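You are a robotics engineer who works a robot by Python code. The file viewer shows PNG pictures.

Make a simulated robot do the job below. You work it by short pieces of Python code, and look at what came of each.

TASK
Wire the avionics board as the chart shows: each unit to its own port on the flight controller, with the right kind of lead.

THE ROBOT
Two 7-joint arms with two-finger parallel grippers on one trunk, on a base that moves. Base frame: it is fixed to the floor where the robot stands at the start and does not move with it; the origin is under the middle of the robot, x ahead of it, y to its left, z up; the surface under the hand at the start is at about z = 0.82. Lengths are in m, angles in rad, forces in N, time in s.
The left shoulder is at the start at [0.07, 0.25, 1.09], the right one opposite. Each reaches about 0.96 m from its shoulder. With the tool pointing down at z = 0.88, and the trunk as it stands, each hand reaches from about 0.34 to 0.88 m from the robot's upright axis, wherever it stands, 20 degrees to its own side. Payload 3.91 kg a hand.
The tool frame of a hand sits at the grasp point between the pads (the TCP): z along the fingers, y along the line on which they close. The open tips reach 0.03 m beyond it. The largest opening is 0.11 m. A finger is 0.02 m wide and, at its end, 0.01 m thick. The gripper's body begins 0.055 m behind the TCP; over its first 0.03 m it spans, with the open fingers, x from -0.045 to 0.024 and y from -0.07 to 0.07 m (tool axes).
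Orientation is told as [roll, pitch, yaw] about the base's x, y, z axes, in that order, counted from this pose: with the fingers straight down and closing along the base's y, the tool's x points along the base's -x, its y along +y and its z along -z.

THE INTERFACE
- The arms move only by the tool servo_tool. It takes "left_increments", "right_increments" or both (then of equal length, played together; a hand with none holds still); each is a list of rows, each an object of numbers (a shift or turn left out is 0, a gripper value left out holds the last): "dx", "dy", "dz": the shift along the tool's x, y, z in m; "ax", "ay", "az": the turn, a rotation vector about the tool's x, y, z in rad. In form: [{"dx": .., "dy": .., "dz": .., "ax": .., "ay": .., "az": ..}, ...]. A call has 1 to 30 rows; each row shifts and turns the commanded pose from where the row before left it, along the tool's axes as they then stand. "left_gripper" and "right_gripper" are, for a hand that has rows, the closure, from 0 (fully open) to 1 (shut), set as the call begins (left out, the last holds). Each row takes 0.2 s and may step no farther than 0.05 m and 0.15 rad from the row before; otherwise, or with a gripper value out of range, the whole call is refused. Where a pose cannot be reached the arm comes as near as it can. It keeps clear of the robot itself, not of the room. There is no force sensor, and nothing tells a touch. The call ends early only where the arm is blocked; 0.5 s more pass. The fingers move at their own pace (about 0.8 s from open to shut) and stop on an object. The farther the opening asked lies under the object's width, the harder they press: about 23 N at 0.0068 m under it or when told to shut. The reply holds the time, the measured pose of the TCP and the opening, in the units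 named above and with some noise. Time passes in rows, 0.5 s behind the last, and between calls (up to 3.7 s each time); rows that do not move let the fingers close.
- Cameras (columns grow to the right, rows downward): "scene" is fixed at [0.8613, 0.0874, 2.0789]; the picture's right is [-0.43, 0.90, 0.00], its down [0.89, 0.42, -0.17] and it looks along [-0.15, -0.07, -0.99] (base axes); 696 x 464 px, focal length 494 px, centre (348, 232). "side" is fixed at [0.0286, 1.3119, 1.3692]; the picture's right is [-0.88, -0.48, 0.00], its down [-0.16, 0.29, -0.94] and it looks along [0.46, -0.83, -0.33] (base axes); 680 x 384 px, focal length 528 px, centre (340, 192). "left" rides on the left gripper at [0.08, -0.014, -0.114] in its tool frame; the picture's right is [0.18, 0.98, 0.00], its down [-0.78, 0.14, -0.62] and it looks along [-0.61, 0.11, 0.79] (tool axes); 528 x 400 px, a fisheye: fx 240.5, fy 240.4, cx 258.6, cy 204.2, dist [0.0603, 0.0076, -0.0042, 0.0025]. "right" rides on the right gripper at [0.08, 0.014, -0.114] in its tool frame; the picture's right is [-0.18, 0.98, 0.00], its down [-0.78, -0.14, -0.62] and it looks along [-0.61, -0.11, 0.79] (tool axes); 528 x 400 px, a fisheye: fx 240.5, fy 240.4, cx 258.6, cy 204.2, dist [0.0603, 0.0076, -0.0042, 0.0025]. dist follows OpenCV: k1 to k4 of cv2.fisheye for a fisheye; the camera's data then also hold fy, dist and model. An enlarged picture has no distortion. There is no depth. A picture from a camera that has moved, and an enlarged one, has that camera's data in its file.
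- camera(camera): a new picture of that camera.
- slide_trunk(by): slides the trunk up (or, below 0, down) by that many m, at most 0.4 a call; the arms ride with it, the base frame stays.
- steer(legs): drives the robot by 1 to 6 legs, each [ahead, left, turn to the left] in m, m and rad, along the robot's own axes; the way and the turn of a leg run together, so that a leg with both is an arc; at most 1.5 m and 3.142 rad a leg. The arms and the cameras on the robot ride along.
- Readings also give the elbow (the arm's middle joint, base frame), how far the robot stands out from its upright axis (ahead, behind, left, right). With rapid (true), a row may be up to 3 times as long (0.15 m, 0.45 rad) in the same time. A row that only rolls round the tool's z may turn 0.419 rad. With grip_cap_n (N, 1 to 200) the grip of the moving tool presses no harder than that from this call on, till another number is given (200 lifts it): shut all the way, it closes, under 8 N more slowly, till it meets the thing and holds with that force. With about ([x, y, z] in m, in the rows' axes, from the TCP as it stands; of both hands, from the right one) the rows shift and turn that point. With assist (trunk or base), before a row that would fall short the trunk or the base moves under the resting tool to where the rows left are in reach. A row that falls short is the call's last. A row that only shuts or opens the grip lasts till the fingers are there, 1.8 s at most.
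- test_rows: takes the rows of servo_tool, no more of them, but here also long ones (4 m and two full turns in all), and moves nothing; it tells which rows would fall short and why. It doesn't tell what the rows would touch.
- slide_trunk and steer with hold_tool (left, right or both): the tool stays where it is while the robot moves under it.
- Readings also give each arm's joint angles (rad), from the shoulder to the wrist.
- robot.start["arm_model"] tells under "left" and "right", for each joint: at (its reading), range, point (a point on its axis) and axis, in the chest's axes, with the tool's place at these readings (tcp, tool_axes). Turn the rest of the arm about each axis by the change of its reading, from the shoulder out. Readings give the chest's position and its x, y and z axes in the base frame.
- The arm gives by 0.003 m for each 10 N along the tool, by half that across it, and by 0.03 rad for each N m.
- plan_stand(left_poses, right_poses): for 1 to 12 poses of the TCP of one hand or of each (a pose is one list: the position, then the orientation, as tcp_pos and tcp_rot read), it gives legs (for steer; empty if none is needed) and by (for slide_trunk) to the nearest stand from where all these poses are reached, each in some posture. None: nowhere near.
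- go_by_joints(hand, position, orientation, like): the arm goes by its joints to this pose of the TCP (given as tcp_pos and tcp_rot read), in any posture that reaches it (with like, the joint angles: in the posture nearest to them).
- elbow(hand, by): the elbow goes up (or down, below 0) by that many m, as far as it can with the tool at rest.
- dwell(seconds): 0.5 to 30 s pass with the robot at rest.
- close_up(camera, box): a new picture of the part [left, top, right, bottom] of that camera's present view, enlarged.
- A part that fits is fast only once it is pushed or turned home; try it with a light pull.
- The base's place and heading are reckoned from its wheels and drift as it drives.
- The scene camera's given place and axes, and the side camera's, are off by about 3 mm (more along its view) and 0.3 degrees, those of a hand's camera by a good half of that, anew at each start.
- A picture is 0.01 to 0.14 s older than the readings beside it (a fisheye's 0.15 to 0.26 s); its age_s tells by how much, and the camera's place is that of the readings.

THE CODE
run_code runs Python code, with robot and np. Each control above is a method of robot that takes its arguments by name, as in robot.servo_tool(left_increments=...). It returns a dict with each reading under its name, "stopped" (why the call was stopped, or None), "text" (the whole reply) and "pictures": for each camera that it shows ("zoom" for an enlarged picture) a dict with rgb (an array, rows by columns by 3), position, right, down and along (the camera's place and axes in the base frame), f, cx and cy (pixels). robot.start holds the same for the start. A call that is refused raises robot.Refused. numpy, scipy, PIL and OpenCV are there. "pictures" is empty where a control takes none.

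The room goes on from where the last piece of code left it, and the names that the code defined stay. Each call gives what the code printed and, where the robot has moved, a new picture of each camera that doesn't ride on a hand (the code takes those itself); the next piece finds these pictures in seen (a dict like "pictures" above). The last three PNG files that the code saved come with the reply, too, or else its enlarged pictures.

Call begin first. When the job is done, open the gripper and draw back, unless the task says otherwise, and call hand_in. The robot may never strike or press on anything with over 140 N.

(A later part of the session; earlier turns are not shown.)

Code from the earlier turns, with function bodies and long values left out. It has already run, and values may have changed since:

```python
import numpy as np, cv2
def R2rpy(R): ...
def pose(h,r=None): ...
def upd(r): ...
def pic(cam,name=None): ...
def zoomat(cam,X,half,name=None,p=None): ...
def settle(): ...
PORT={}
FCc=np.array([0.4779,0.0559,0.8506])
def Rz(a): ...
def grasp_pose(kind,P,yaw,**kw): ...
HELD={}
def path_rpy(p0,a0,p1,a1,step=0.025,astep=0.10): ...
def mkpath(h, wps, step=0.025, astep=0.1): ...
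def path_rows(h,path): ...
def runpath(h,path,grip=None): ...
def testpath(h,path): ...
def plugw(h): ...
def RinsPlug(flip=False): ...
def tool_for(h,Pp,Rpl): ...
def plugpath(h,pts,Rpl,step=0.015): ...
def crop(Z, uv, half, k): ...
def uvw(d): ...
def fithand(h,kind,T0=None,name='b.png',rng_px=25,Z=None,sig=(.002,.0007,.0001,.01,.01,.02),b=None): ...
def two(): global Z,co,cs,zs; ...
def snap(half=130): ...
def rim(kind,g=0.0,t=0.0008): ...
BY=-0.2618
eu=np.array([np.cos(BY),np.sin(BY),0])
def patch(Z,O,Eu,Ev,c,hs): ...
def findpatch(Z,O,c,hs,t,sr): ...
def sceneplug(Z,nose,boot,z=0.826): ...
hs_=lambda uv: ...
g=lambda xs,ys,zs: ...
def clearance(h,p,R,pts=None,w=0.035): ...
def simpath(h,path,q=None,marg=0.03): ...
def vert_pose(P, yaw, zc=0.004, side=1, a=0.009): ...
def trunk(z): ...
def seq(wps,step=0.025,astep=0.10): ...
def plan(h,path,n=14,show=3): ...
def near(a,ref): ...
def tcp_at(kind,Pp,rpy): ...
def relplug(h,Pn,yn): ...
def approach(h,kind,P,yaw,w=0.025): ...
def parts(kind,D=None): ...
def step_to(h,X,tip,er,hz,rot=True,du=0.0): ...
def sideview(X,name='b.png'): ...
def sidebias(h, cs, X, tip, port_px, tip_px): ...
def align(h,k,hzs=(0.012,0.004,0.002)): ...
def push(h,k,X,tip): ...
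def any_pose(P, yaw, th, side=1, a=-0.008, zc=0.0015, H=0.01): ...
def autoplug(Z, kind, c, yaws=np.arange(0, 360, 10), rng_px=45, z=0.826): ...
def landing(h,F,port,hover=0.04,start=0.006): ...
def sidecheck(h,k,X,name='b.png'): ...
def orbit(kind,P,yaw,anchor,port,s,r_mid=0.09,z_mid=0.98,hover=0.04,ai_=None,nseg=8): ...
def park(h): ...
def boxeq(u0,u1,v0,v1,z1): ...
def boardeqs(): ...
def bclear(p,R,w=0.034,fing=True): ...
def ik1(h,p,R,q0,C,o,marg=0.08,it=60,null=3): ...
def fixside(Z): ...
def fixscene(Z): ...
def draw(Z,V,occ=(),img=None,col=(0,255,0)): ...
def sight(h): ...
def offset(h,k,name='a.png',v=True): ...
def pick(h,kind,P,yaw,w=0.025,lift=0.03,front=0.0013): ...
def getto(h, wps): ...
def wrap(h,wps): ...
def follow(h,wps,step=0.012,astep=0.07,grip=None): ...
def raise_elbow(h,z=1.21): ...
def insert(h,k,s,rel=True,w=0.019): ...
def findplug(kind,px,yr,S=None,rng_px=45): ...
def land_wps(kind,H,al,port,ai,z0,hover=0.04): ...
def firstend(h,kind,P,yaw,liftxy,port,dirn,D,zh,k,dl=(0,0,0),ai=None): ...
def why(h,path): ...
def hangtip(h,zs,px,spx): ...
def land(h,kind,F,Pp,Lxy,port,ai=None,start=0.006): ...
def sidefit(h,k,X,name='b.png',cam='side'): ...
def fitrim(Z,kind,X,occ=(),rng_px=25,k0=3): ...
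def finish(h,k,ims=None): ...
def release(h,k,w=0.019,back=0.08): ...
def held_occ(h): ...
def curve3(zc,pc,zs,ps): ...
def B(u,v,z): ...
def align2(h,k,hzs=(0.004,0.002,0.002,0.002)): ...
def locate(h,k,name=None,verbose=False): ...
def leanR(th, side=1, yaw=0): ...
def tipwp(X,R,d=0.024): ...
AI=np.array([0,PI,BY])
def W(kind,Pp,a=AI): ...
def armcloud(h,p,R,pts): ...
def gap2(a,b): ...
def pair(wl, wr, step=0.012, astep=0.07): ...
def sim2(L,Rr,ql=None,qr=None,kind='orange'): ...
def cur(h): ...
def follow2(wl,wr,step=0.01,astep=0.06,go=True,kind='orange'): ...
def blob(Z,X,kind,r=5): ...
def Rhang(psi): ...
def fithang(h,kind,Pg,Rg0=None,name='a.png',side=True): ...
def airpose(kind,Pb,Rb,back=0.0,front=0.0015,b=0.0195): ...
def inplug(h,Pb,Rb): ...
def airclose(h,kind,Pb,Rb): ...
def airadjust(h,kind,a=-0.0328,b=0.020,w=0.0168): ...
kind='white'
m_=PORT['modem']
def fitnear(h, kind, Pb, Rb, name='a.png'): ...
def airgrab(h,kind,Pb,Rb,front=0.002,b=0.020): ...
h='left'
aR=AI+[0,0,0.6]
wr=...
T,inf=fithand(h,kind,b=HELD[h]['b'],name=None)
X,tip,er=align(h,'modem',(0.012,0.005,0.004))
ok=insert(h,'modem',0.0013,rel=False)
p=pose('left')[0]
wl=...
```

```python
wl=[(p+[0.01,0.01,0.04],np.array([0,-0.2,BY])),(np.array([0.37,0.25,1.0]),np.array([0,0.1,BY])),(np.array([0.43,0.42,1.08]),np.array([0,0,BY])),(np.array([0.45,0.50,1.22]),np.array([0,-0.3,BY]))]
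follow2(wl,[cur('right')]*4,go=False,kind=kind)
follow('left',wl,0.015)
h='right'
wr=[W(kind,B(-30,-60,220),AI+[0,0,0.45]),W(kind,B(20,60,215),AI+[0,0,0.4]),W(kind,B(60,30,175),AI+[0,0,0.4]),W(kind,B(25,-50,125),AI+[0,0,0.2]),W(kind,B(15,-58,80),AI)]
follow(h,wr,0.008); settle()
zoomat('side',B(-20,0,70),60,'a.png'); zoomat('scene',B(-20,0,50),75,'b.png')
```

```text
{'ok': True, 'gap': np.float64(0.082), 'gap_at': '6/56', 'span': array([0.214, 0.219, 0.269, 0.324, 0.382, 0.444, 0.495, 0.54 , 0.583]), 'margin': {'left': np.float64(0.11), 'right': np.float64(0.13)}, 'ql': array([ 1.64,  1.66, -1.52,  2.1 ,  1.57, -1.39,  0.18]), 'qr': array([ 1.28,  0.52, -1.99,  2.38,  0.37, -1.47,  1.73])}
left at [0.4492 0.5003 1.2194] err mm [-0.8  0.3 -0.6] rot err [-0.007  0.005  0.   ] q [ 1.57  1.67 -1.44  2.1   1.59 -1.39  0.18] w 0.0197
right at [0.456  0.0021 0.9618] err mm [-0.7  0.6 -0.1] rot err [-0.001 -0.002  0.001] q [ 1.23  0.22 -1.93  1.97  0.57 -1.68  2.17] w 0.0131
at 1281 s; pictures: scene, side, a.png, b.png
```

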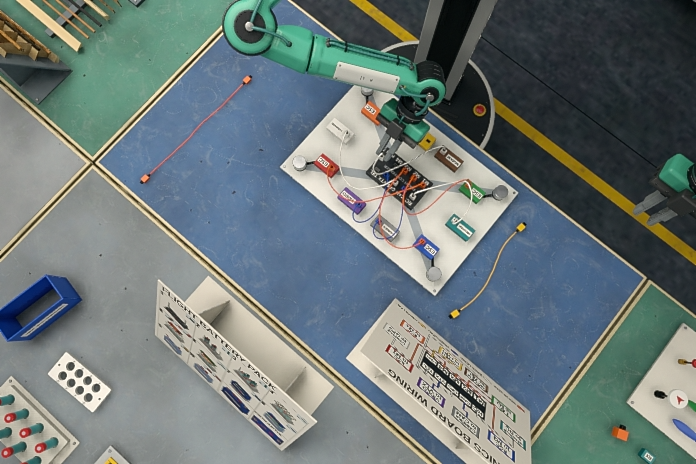

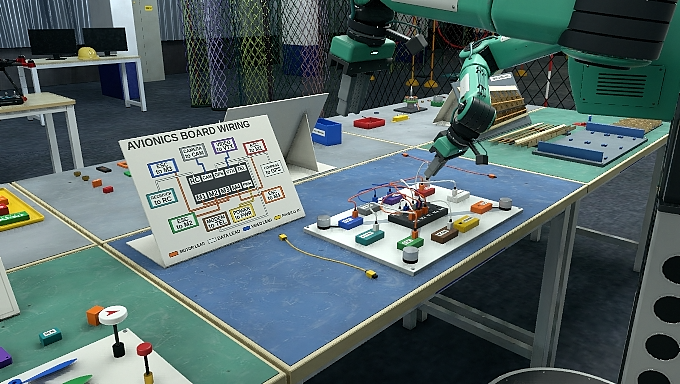

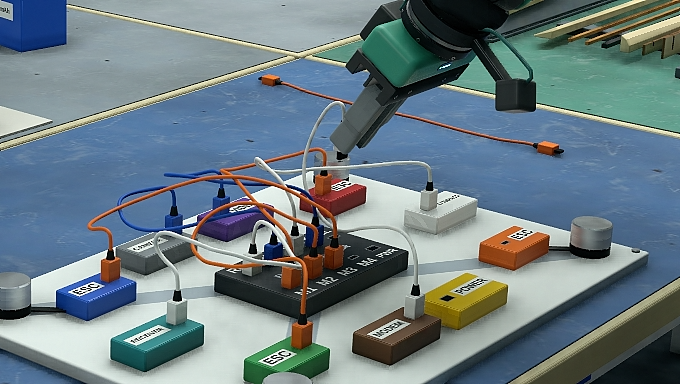

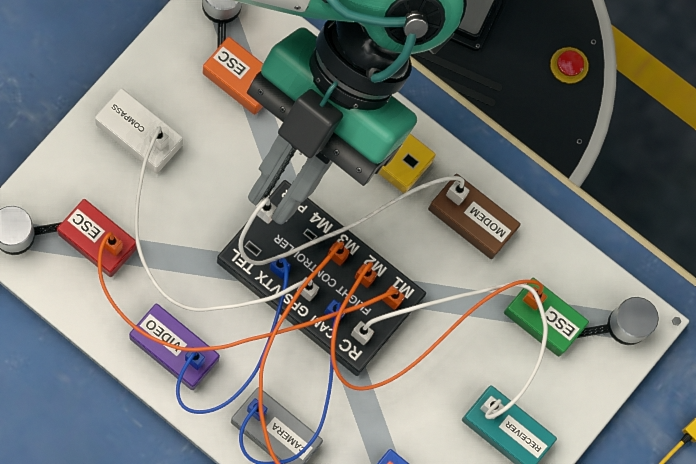

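```python
follow(h,[W(kind,B(14,-62,55)),W(kind,PORT['TEL']+[0,0,0.036]-0.002*eu)],0.005); settle()
T,inf=fithand(h,kind,b=HELD[h]['b'],name=None); print(inf); HELD[h]['T']=T
X,tip,er=align(h,'TEL',(0.014,0.005,0.003))
try: s=sidefit(h,'TEL',X)
except Exception as e: print(e)
zoomat('scene',B(0,-30,50),55,'c.png')
```

```text
right at [0.4612 0.001  0.9183] err mm [1.5 0.2 0.1] rot err [-0.001 -0.002  0.002] q [ 1.17  0.21 -1.97  1.88  0.5  -1.61  2.18] w 0.0131
{'n': 100, 'inl': 0.85, 'med': 0.33, 'tcp_in_plug': [-31.47, 0.0, 20.15], 'rot': [-0.001, -0.003, 0.0]}
TEL tip-port uvz [-1.79  1.22 28.96] turn [-0.005 -0.006 -0.001] n=7 rim=True res=0.25 su=0.06 d=[-0.54 -0.98 -0.21] rv=[ 0.    -0.001 -0.001]
TEL tip-port uvz [ 0.27  0.64 13.77] turn [ 0.001  0.003 -0.001] n=7 rim=True res=0.25 su=0.06 d=[-1.79 -0.88 -0.12] rv=[ 0.001 -0.     0.001]
TEL tip-port uvz [ 0.   -0.88  5.61] turn [ 0.002  0.006 -0.001] n=7 rim=True res=0.18 su=0.07 d=[-1.18 -2.96 -0.29] rv=[-0.    -0.003 -0.   ]
TEL tip-port uvz [0.1  0.88 3.44] turn [ 0.002  0.006 -0.   ] n=6 rim=True res=0.19 su=0.07 d=[-0.64 -2.07  0.18] rv=[-0.    -0.004  0.   ]
TEL tip-port uvz [-0.85 -0.43  1.4 ] turn [ 0.002  0.002 -0.   ] n=7 rim=True res=0.24 su=0.07 d=[-0.64  0.25  0.44] rv=[-0.    -0.001  0.001]
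TEL tip-port uvz [0.82 0.24 1.67] turn [ 0.002  0.006 -0.001] n=7 rim=True res=0.22 su=0.08 d=[-0.97 -1.74 -0.45] rv=[-0.001 -0.004 -0.   ]
TEL tip-port uvz [0.44 0.3  2.04] turn [ 0.002  0.006 -0.001] n=6 rim=True res=0.30 su=0.08 d=[-1.26 -0.83  0.17] rv=[ 0.    -0.003 -0.   ]
side: along sight 0.2 mm -> tip-port [0.62 0.28 1.95] rim shift 13 -9 px per mm [-11.3   3.6]
at 1289 s; pictures: scene, side, a.png, b.png, c.png
```

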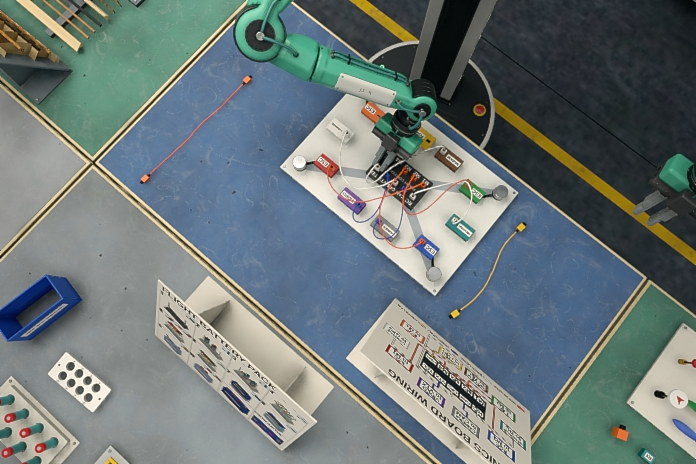

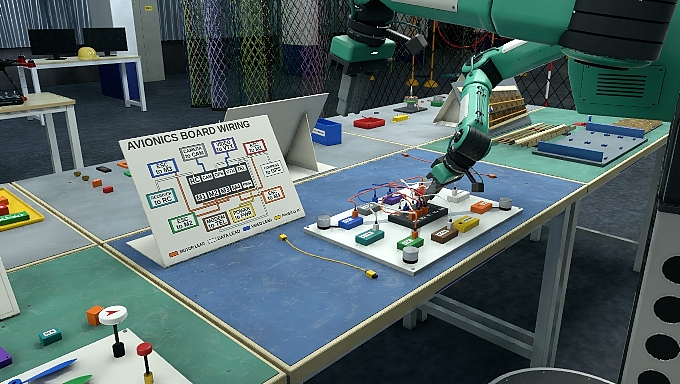

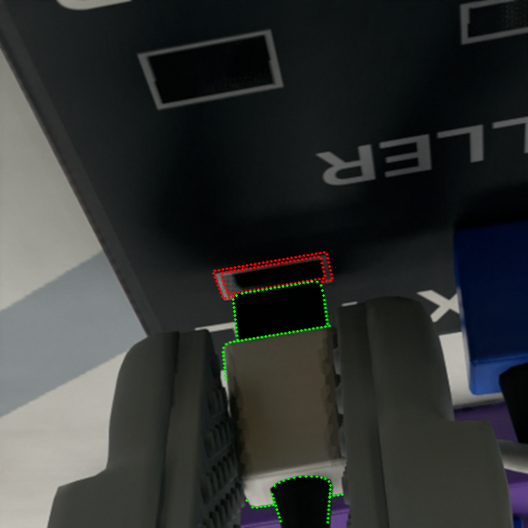

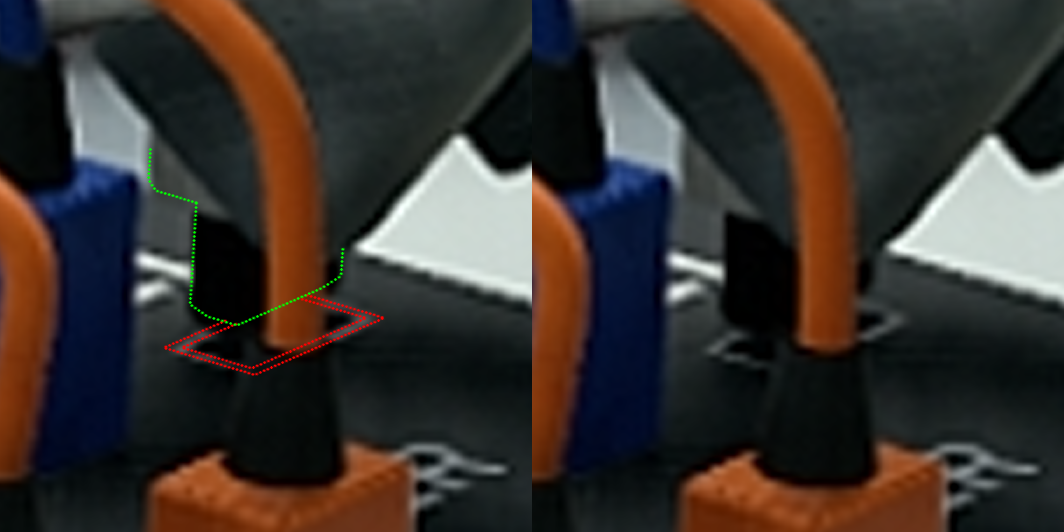

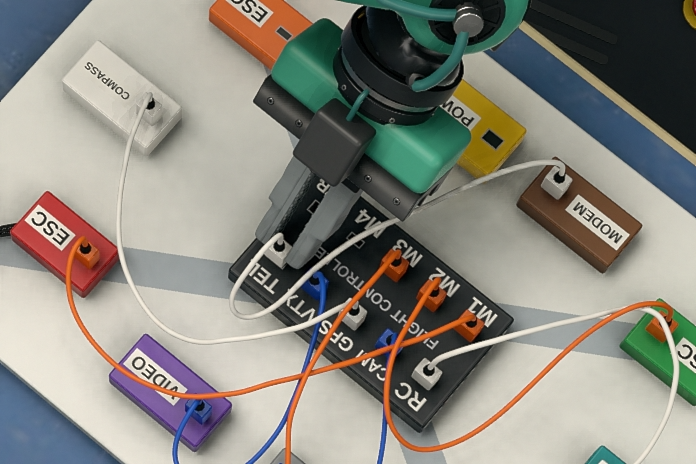

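```python
ok=insert(h,'TEL',0.0001,w=0.019)
zoomat('scene',B(-20,-30,50),70,'c.png')
```

```text
TEL tip-port uvz [0.51 0.26 1.96] turn [ 0.002  0.006 -0.   ] n=6 rim=True res=0.28 su=0.07 d=[-1.24 -0.81  0.21] rv=[-0.    -0.003  0.   ]
TEL tip-port uvz [-0.02  0.14  1.96] turn [ 0.001  0.004 -0.   ] n=6 rim=True res=0.27 su=0.07 d=[-0.78 -0.71  0.07] rv=[ 0.    -0.002 -0.001]
TEL tip-port uvz [-0.8  -0.03 -1.93] turn [-0.     0.007 -0.001] n=6 rim=True res=0.17 su=0.08 d=[-1.87 -0.67 -0.38] rv=[ 0.001 -0.002  0.003]
TEL tip-port uvz [-0.66  0.35 -7.55] turn [0.    0.011 0.001] n=5 rim=False res=0.04 su=0.10 d=[-1.63 -1.15  0.02] rv=[0.    0.001 0.001]
TEL tip-port uvz [-0.79  0.27 -7.51] turn [-0.004 -0.005 -0.002] n=5 rim=False res=0.04 su=0.10 d=[-0.76  0.31 -0.37] rv=[-0.    -0.001  0.001]
depth pressed -7.93, under pull -7.97 mm [-31.4, 0.27, 20.15] 0.56
holds: True
seated: gap 0.47 mm turn [0.007 0.003 0.022] {'n': 82, 'inl': 0.74, 'med': 0.44} n=6 rim=False res=0.03 su=0.09 d=[-0.66 -0.43 -0.37] rv=[-0.    -0.003  0.001]
at 1300 s; pictures: scene, side, a.png, b.png, c.png
```

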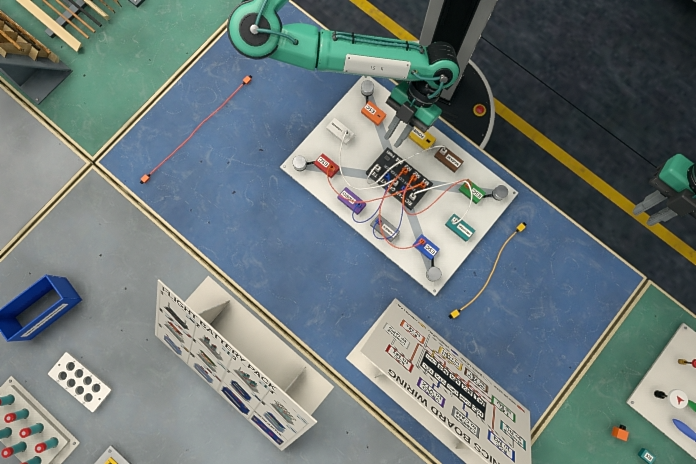

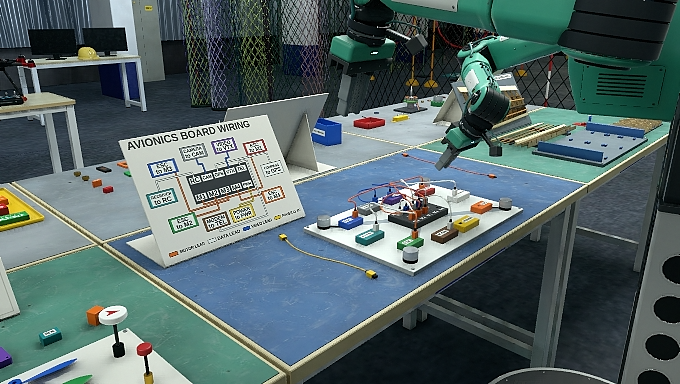

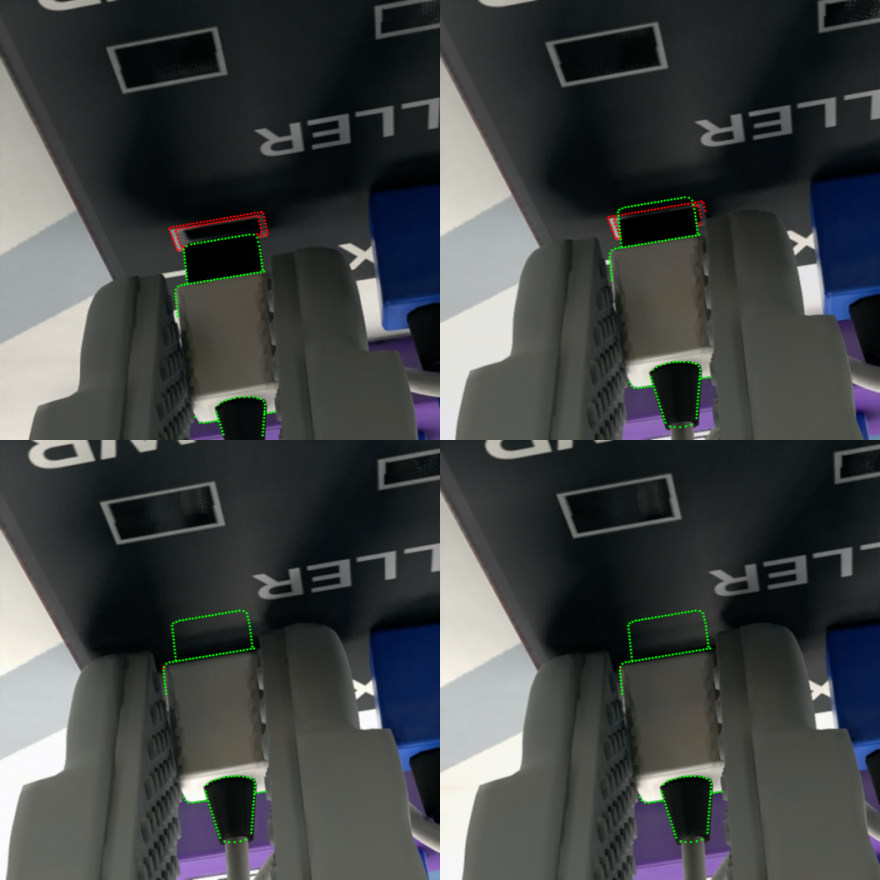

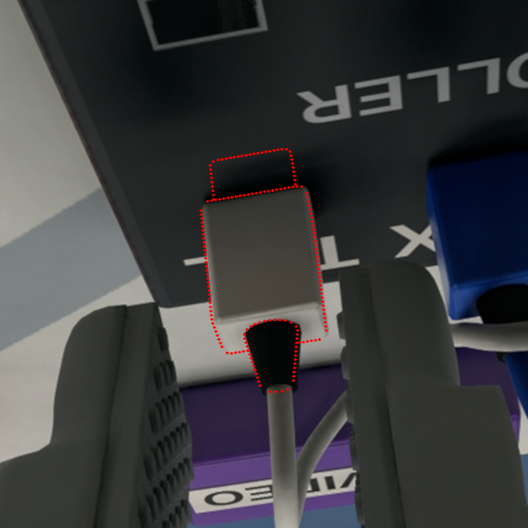

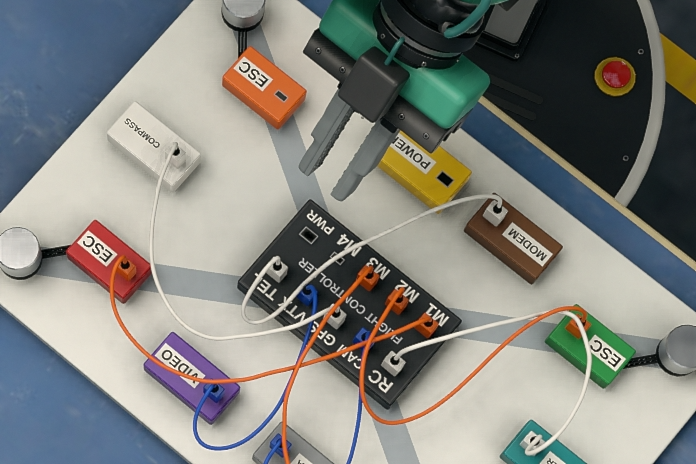

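```python
p=pose('right')[0]
follow('right',[(p+[0.02,-0.05,0.06],np.array([0,-0.3,BY])),(np.array([0.47,-0.47,1.2]),np.array([0,-0.3,BY]))],0.02)
zc=fixscene(zoomat('scene',B(-35,-20,30),45,'a.png')); zs=fixside(zoomat('side',B(-35,-20,30),45,'b.png'))
```

```text
right at [ 0.4646 -0.4714  1.1955] err mm [-5.4 -1.4 -4.5] rot err [ 0.003 -0.002 -0.004] q [ 1.53  1.57 -1.47  2.17  1.38 -1.43  0.88] w 0.0188
at 1306 s; pictures: scene, side, a.png, b.png
```

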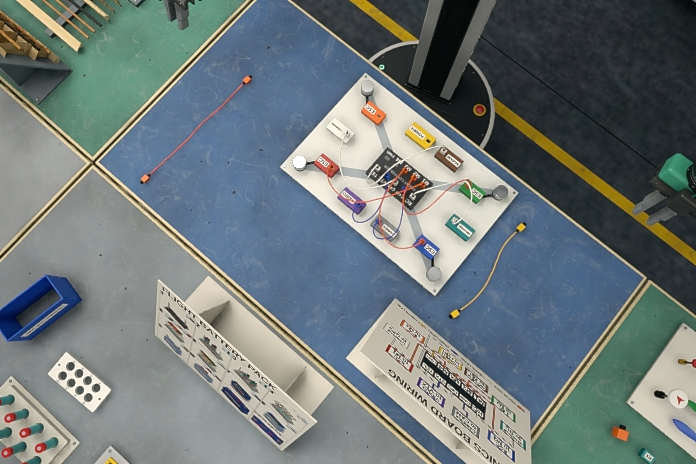

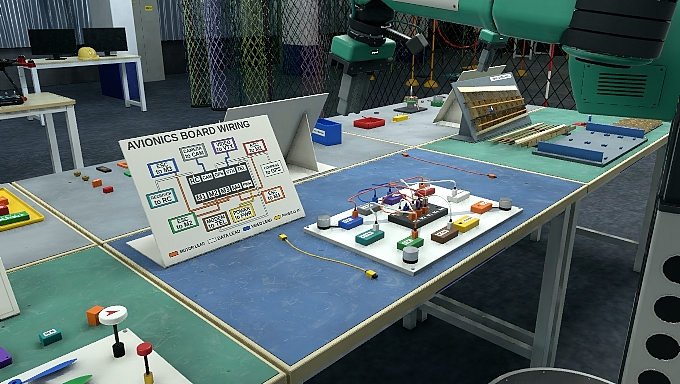

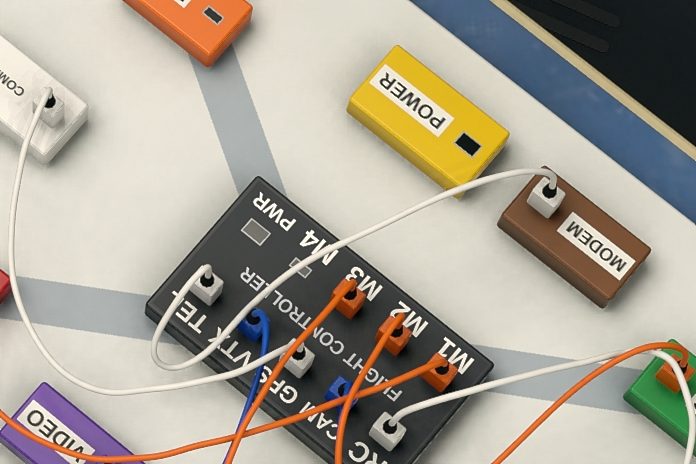

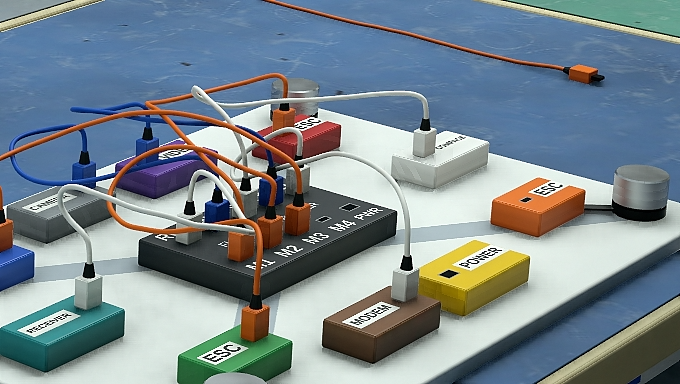

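```python
curve3(zc,[(500,175),(440,197),(380,226),(340,245),(300,266),(270,290),(240,318)],zs,[(407,250),(406,215),(392,183),(370,164),(340,155),(315,158),(290,165),(265,172),(245,168),(237,160)])
kind='orange'; S=pic('scene')
Pa,ya=findplug('orange',(145,179),(-35,15),S)
Pb_,yb=findplug('orange',(248,78),(140,195),S)
o_=PORT['orangeESC']; print(uvw(o_-FCc),uvw(PORT['power']-FCc))
```

```text
(500, 175) [(9, [-112.0, 19.0, 30.0]), (10, [-112.0, 19.0, 31.0]), (11, [-111.0, 19.0, 32.0]), (12, [-111.0, 19.0, 33.0])]
(440, 197) [(63, [-73.0, 6.0, 61.0])]
(380, 226) [(82, [-45.0, -7.0, 55.0])]
(340, 245) [(93, [-28.0, -17.0, 47.0])]
(300, 266) [(107, [-10.0, -26.0, 38.0])]
(270, 290) [(121, [6.0, -30.0, 29.0])]
(240, 318) [(137, [24.0, -34.0, 20.0])]
orange [ 0.7665 -0.5484  0.826 ] -14
orange [ 0.389  -0.4302  0.826 ] 161
[ -94.66 -148.22   -0.5 ] [-124.99   -6.29   -0.5 ]
at 1306 s; pictures: a.png
```

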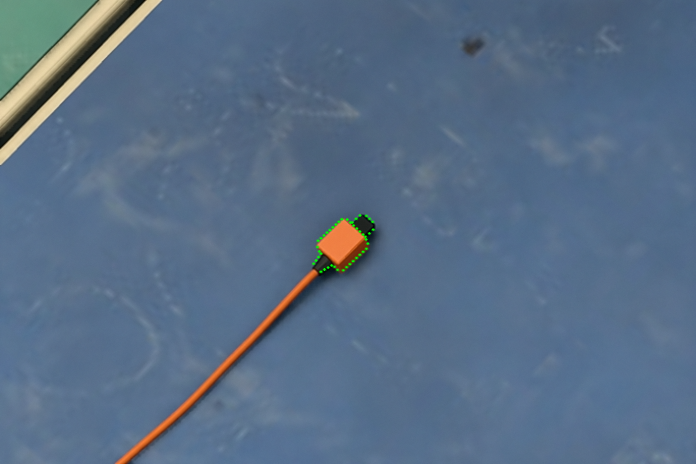

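```python
HA=np.array([0.53,0.0,1.335]); aR=AI+[0,0,0.05]; HB=HA+[0.028,0,-0.31]
P,yaw,Q=Pb_,yb,Pa
pt,Rt=grasp_pose(kind,P,yaw); ap=R2rpy(Rt)
preR=[(pt+[0.05,0.0,0.3],ap*[1,0.6,1]),(pt+[0,0,0.035],ap),(pt,ap),(pt+[0,0,0.03],ap)]
midR=[(np.r_[(P+Q)[:2]/2,1.05],ap*[1,0.5,1]),(np.r_[Q[:2]*0.88+P[:2]*0.12,1.24],np.array([0,-0.1,ap[2]*0.7])),(np.array([0.62,-0.33,1.36]),np.array([0,-0.45,ap[2]*0.2])),W(kind,HA,aR)]
postR=[W(kind,B(60,-130,330),AI+[0,0,0.5]),W(kind,B(50,-200,140),AI+[0,0,0.6]),W(kind,B(-20,-200,110),AI+[0,0,0.3]),W(kind,o_+[0,0,0.05]),W(kind,o_),W(kind,o_+[-0.015,0,0.035])]
resR=plan('right',seq(preR+midR+postR),show=2)
if not resR: why('right',seq(preR+midR+postR))
wlL=[W(kind,HB+[-0.02,0.27,0.05]),W(kind,HB-0.08*eu),W(kind,HB),W(kind,B(-50,-35,130)),W(kind,B(-60,-42,35)),W(kind,PORT['M4']+[0,0,0.02]),W(kind,PORT['M4'])]
resL=plan('left',seq(wlL),show=2)
if not resL: why('left',seq(wlL))
assert resR and resL
getto('left',wlL)
h='right'; getto(h,preR+midR+postR)
P,yaw,inf=approach(h,kind,P,yaw)
assert inf['inl']>0.6
P,yaw=pick(h,kind,P,yaw,front=0.0015)
```

```text
start [ 1.42  1.21 -1.5   1.66  1.93 -1.9   0.84] {'ok': True, 'margin': np.float64(0.11), 'elbow': np.float64(1.13), 'clear': np.float64(0.206), 'q': array([ 1.02,  0.27, -2.11,  2.2 ,  0.32, -1.87,  2.38])}
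start [ 1.66  1.2  -1.82  1.66 -1.14  1.82 -2.34] {'ok': True, 'margin': np.float64(0.03), 'elbow': np.float64(1.21), 'clear': np.float64(0.206), 'q': array([ 1.27,  0.08, -2.34,  2.2 , -2.6 ,  1.73, -0.44])}
start [ 1.03  1.2  -1.26  2.28  0.83 -1.13  0.9 ] {'ok': True, 'margin': np.float64(0.19), 'elbow': np.float64(1.15), 'clear': np.float64(0.231), 'q': array([ 0.98,  0.48, -1.91,  2.01,  0.17, -1.3 ,  1.64])}
start [ 0.27  0.7  -0.25  2.28  0.67 -1.62  0.39] {'ok': True, 'margin': np.float64(0.19), 'elbow': np.float64(1.08), 'clear': np.float64(0.231), 'q': array([ 0.94,  0.49, -1.87,  2.01,  0.16, -1.3 ,  1.6 ])}
by rows {'ok': True, 'margin': np.float64(0.19), 'elbow': np.float64(1.16), 'clear': np.float64(0.231), 'q': array([ 1.04,  0.46, -1.98,  2.01,  0.19, -1.29,  1.71])}
left at [0.5174 0.2778 1.1049] err mm [ 0.1  2.2 -1.7] rot err [ 0.003 -0.001  0.   ] q [ 1.31  1.23 -1.59  2.29  0.82 -1.05  0.99] w 0.0197
by rows {'ok': True, 'margin': np.float64(0.11), 'elbow': np.float64(1.13), 'clear': np.float64(0.206), 'q': array([ 1.01,  0.27, -2.11,  2.2 ,  0.31, -1.87,  2.38])}
right at [ 0.4693 -0.4408  1.1462] err mm [ 0.4 -0.3 -1.3] rot err [ 0.002  0.006 -0.   ] q [ 1.43  1.22 -1.53  1.68  1.93 -1.88  0.83] w 0.0188
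hover [ 0.387  -0.4315  0.8265] 2.84 {'n': 137, 'inl': 0.89, 'med': 0.26, 'tilt': [-0.0, 0.0]}
low [ 0.3889 -0.4305  0.8253] 2.841 {'n': 157, 'inl': 0.86, 'med': 0.29, 'tilt': [-0.0, 0.0]}
  tcp in plug [-30.79   1.32  21.46] a at contact depth -30.15 0.85
  tcp in plug [-33.16  -1.03  20.84] a at contact depth -32.82 0.85
  tcp in plug [-32.22   0.48  19.52] a at contact depth -32.53 0.85
  tcp in plug [-32.69  -0.17  19.2 ] a at contact depth -33.16 0.85
  moved along by 1.06
width 0.0131
in hand {'n': 93, 'inl': 0.9, 'med': 0.37, 'tcp_in_plug': [-32.34, 0.11, 20.14], 'rot': [0.003, 0.0, 0.004]} 0.0131
free-range fit [-32.17, 0.14, 19.83]
at 1324 s; pictures: scene, side, a.png, b.png
```

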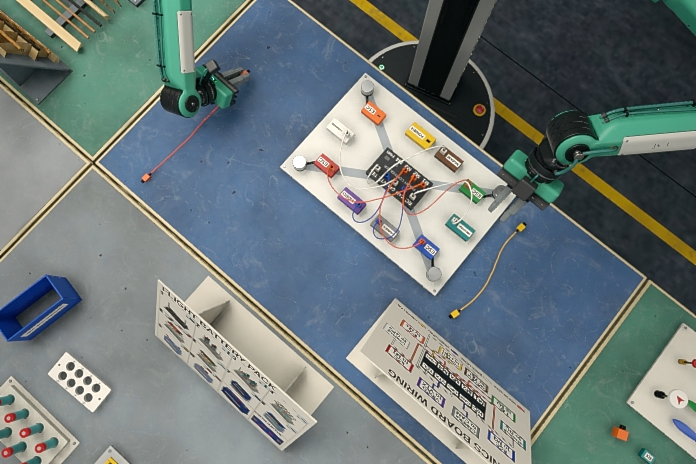

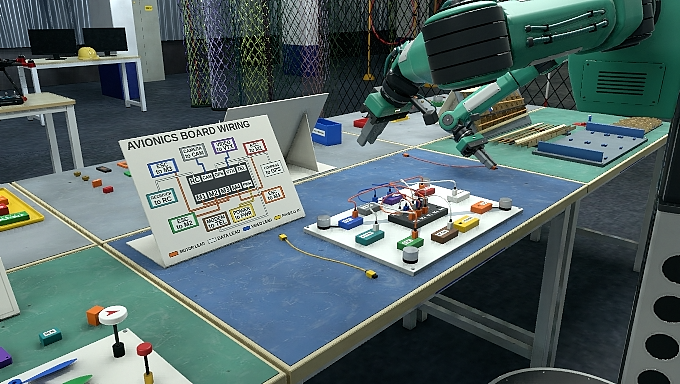

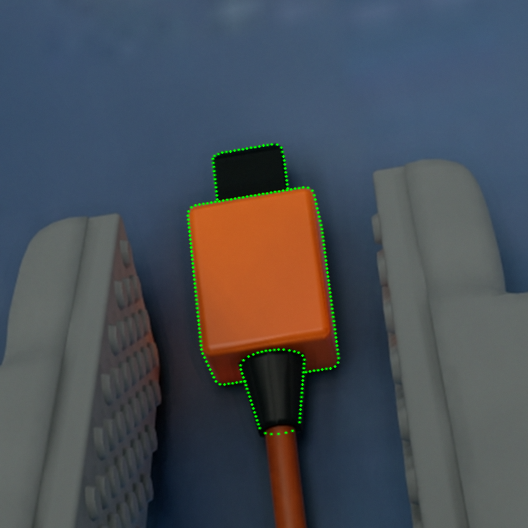

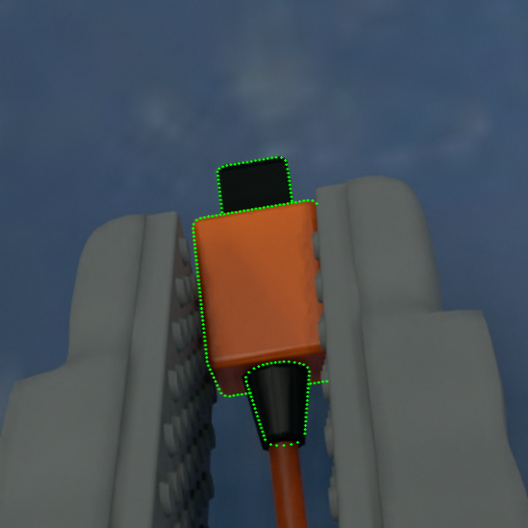

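```python
follow(h,midR[:2]); follow(h,midR[2:],0.008); upd(robot.dwell(seconds=4))
HB=plugw('right')[0]+[0.032,-0.006,-0.31]
wl=[W(kind,HB-0.09*eu+[0,0.1,0.02]),W(kind,HB-0.09*eu)]
follow2(wl,[cur('right')]*2,go=False); follow('left',wl,0.015,grip=1-0.04/0.11); upd(robot.dwell(seconds=2))
h='left'; Pb,Rb=fithang(h,kind,HB)
```

```text
right at [ 0.7207 -0.5352  1.2428] err mm [-0.5 -1.   2.8] rot err [-0.004 -0.001 -0.001] q [ 1.67  0.91 -1.52  1.03  1.52 -1.61  0.35] w 0.0131
right at [0.5092 0.0054 1.3667] err mm [0.2 0.9 0.1] rot err [0.002 0.002 0.005] q [ 2.    0.28 -1.53  1.97  1.43 -1.74  1.86] w 0.0131
{'ok': True, 'gap': np.float64(0.123), 'gap_at': '22/29', 'span': array([0.373, 0.359, 0.346, 0.336, 0.328, 0.321, 0.317, 0.314, 0.313, 0.315, 0.316]), 'margin': {'left': np.float64(0.12), 'right': np.float64(0.34)}, 'ql': array([ 1.27,  0.46, -1.76,  2.24,  0.55, -1.5 ,  1.6 ]), 'qr': array([ 2.31,  0.25, -1.85,  1.97,  1.62, -1.41,  1.86])}
left at [0.4542 0.0212 1.0561] err mm [ 1.3 -3.5  0.1] rot err [ 0.003 -0.001  0.001] q [ 1.16  0.48 -1.64  2.25  0.51 -1.57  1.51] w 0.0402
hanging at [ 0.5617 -0.0077  1.0265] turn about u,v,z [-0.01  -0.01   0.056] side view offset mm (right,down) [1.6 0. ] {'n': 391, 'inl': 0.85, 'med': 0.86}
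at 1361 s; pictures: scene, side, a.png
```

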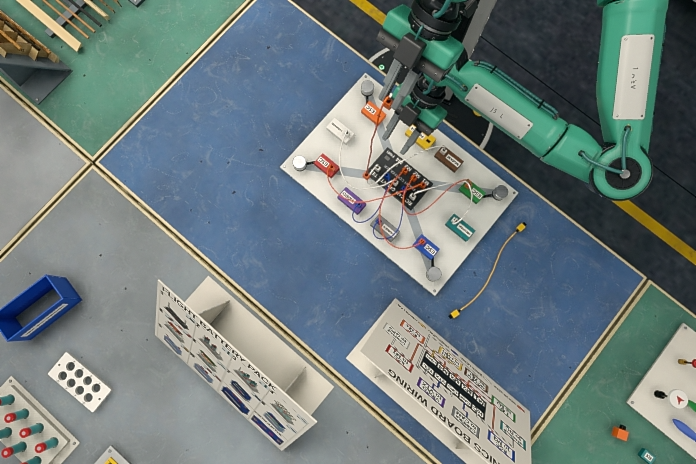

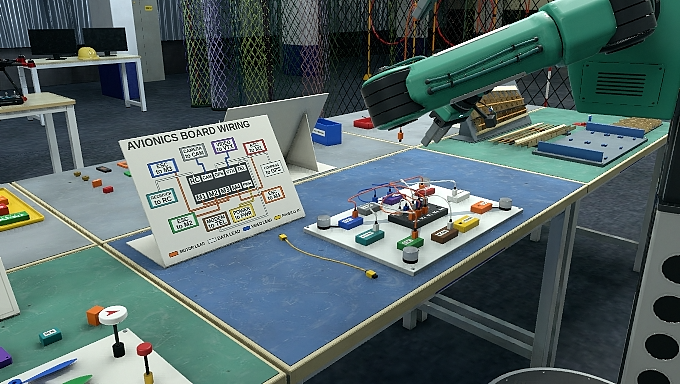

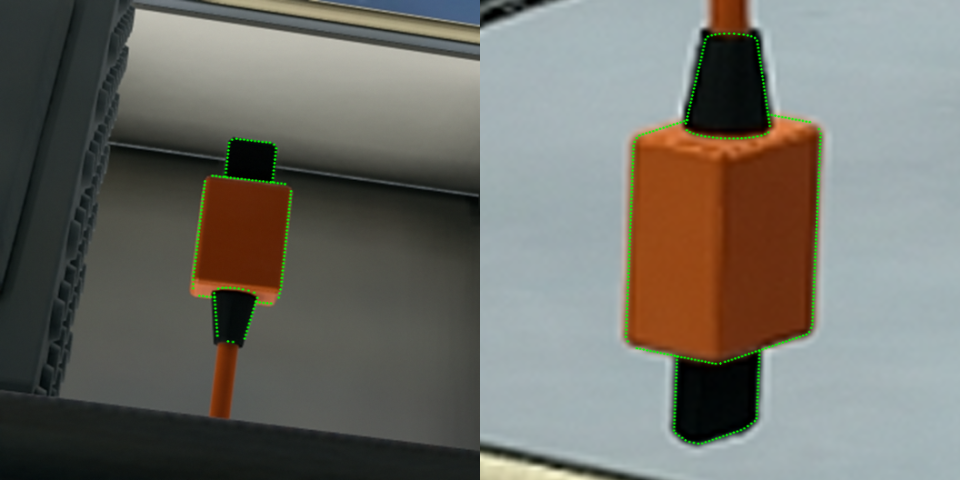

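```python
Pb,Rb=airgrab(h,kind,Pb,Rb,front=0.0018,b=0.0195)
airclose(h,kind,Pb,Rb)
```

```text
{'ok': True, 'gap': np.float64(0.092), 'gap_at': '10/11', 'span': array([0.313, 0.311, 0.31 , 0.309, 0.308, 0.308, 0.308, 0.308, 0.309, 0.309, 0.31 , 0.31 ]), 'margin': {'left': np.float64(0.29), 'right': np.float64(0.34)}, 'ql': array([ 1.31,  0.4 , -1.69,  1.99,  0.63, -1.39,  1.51]), 'qr': array([ 2.3 ,  0.25, -1.84,  1.97,  1.61, -1.42,  1.86])}
left at [ 0.5225 -0.0013  1.0572] err mm [-0.3 -2.  -1.3] rot err [-0.006  0.002 -0.001] q [ 1.19  0.42 -1.59  2.05  0.57 -1.48  1.46] w 0.0402
left at [ 0.5432 -0.0035  1.0585] err mm [ 0.8 -0.2 -0.2] rot err [0.005 0.    0.001] w 0.028
near fit: moved [ 1.9 -0.4 -0. ] [ 0.062 -0.    -0.014] {'n': 162, 'inl': 0.72, 'med': 0.47}
(array([-34.13,   0.34,  19.01]), array([-0.003, -0.   , -0.007]))
near fit: moved [ 1.3 -0.2  0. ] [ 0.063 -0.001 -0.015] {'n': 163, 'inl': 0.74, 'med': 0.61}
(array([-32.78,  -0.74,  19.3 ]), array([-0.003, -0.   , -0.007]))
0.013
{'n': 98, 'inl': 0.85, 'med': 0.54, 'tcp_in_plug': [-32.01, -0.26, 17.79], 'rot': [-0.005, -0.001, -0.009]}
at 1368 s; pictures: scene, side, a.png, b.png, c.png
```

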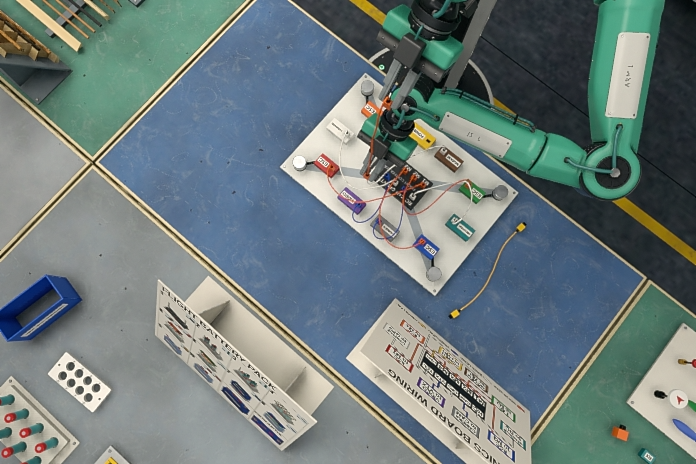

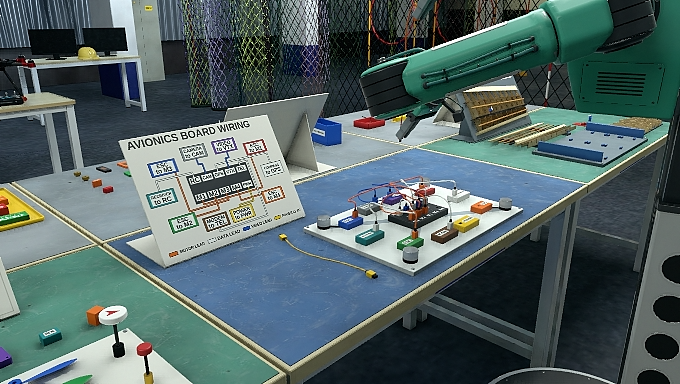

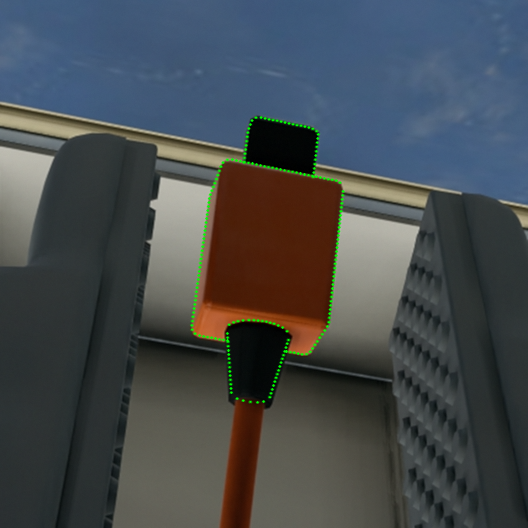

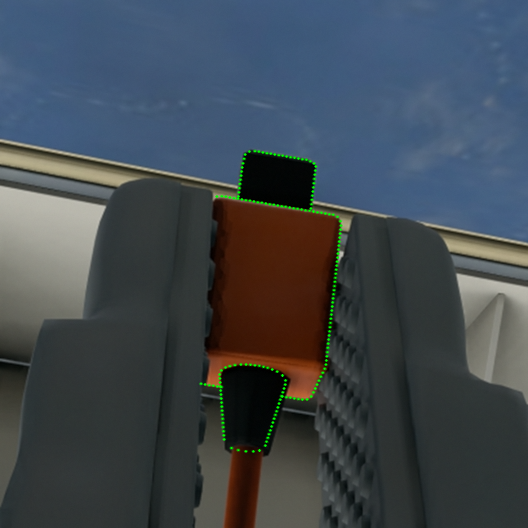

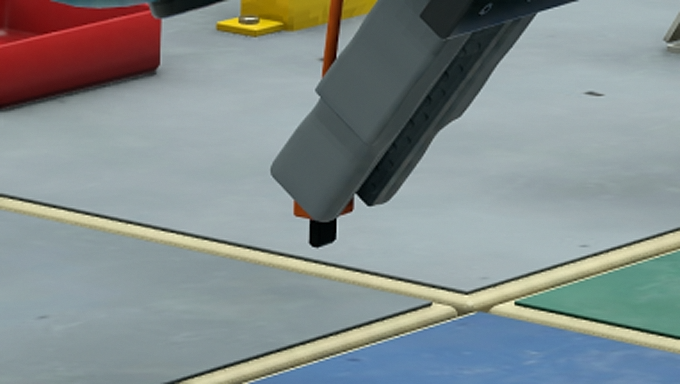

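```python
aR=AI+[0,0,0.6]
wl=[W(kind,B(40,-30,190),AI),W(kind,B(-20,-35,160)),W(kind,B(-62,-45,100)),W(kind,B(-62,-45,36))]
wr=[W(kind,B(70,-130,420),AI+[0,0,0.3]),W(kind,B(70,-180,340),aR),W(kind,B(60,-200,245),aR),W(kind,B(50,-200,180),aR)]
follow2(wl,wr,kind=kind); settle()
follow('left',[W(kind,B(-35,-36,24)),W(kind,B(-21,-30,21))],0.005); settle()
zoomat('scene',B(-10,-70,50),70,'b.png'); zoomat('side',B(-20,-50,50),50,'c.png')
T,inf=fithand(h,kind,b=HELD[h]['b'],name=None); print(inf); HELD[h]['T']=T
X,tip,er=offset(h,'M4')
```

```text
{'ok': True, 'gap': np.float64(0.078), 'gap_at': '10/39', 'span': array([0.303, 0.279, 0.261, 0.251, 0.246, 0.247, 0.246, 0.245, 0.244, 0.241, 0.239]), 'margin': {'left': np.float64(0.22), 'right': np.float64(0.07)}, 'ql': array([ 1.06,  0.43, -2.02,  2.15,  0.19, -1.44,  1.77]), 'qr': array([ 1.48,  0.89, -1.99,  2.4 ,  0.53, -1.15,  1.46])}
left [0.3864 0.034  0.9165] [ 0.8 -0.  -1.4] [ 0.93  0.49 -1.88  2.16  0.13 -1.46  1.64]
right [ 0.4522 -0.1579  1.0623] [-2.  -0.6  0.4] [ 1.41  0.9  -1.91  2.41  0.53 -1.2   1.43]
left at [0.4293 0.0377 0.9038] err mm [ 0.2 -0.2  0.9] rot err [ 0.002 -0.007  0.001] q [ 0.96  0.5  -1.86  2.06  0.17 -1.35  1.6 ] w 0.013
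{'n': 98, 'inl': 0.88, 'med': 0.32, 'tcp_in_plug': [-32.06, -0.23, 17.79], 'rot': [-0.006, -0.004, -0.009]}
M4 tip-port uvz [-3.91  0.16 14.2 ] turn [-0.012  0.005 -0.005] n=6 rim=True res=0.34 su=0.12 d=[-0.58 -1.47 -0.55] rv=[-0.001 -0.001  0.001]
at 1380 s; pictures: scene, side, b.png, c.png, a.png
```

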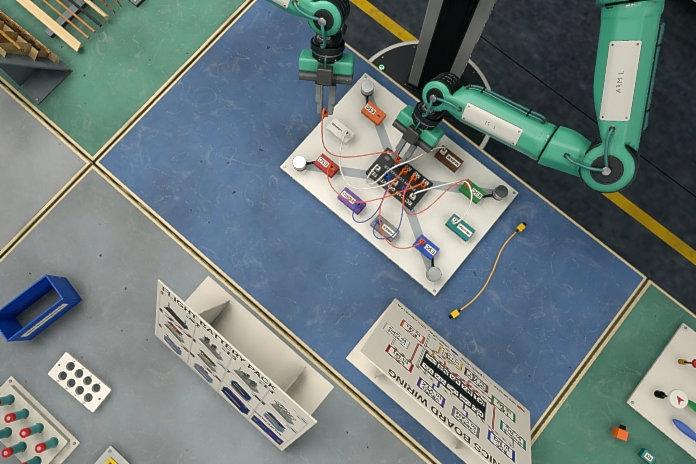

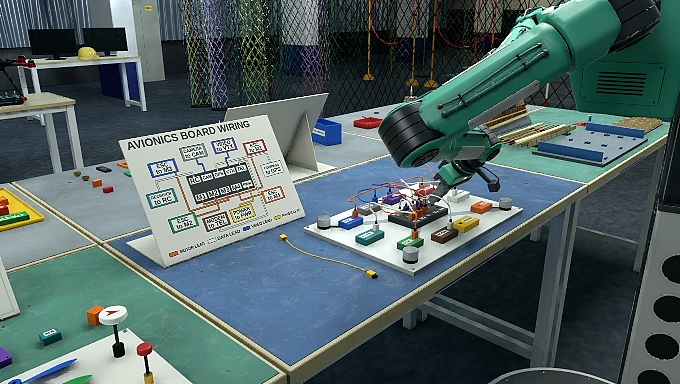

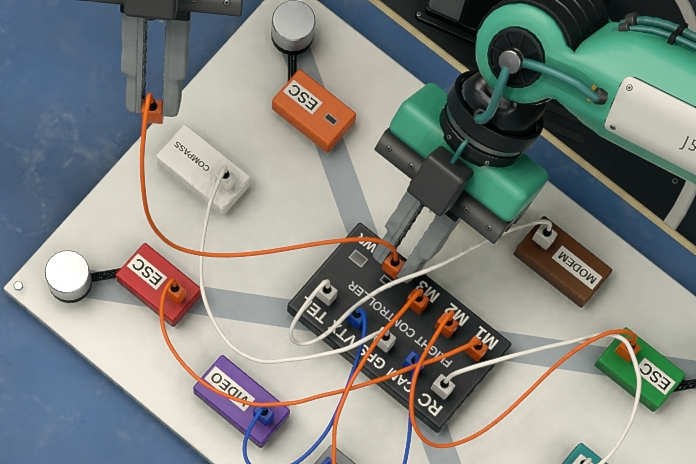

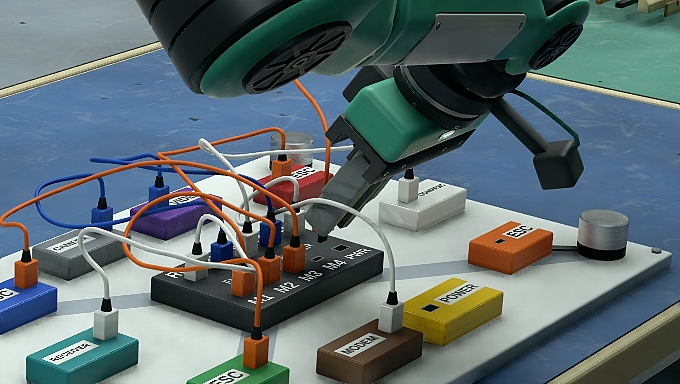

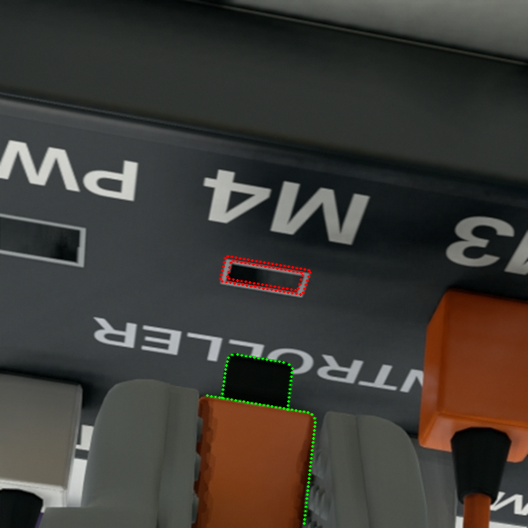

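```python
X,tip,er=align(h,'M4',(0.008,0.004,0.003))
s=sidefit(h,'M4',X)
```

```text
M4 tip-port uvz [-3.91  0.15 14.2 ] turn [-0.012  0.005 -0.006] n=6 rim=True res=0.35 su=0.13 d=[-0.59 -1.47 -0.55] rv=[-0.001 -0.001  0.001]
M4 tip-port uvz [0.62 0.53 7.75] turn [-0.005 -0.005  0.003] n=6 rim=True res=0.38 su=0.11 d=[-1.67 -1.28  0.17] rv=[ 0.004 -0.002  0.006]
M4 tip-port uvz [ 0.06 -0.02  4.63] turn [ 0.002 -0.004 -0.001] n=6 rim=True res=0.38 su=0.11 d=[-1.63 -0.57 -0.36] rv=[-0.    -0.001  0.001]
M4 tip-port uvz [-0.47  0.01  2.49] turn [ 0.002 -0.004 -0.001] n=6 rim=True res=0.35 su=0.12 d=[-1.44 -1.62 -0.52] rv=[-0.001 -0.001  0.001]
side: along sight 0.3 mm -> tip-port [-0.21  0.03  2.34] rim shift 5 -19 px per mm [-13.2   4.4]
at 1382 s; pictures: scene, side, a.png, b.png
```

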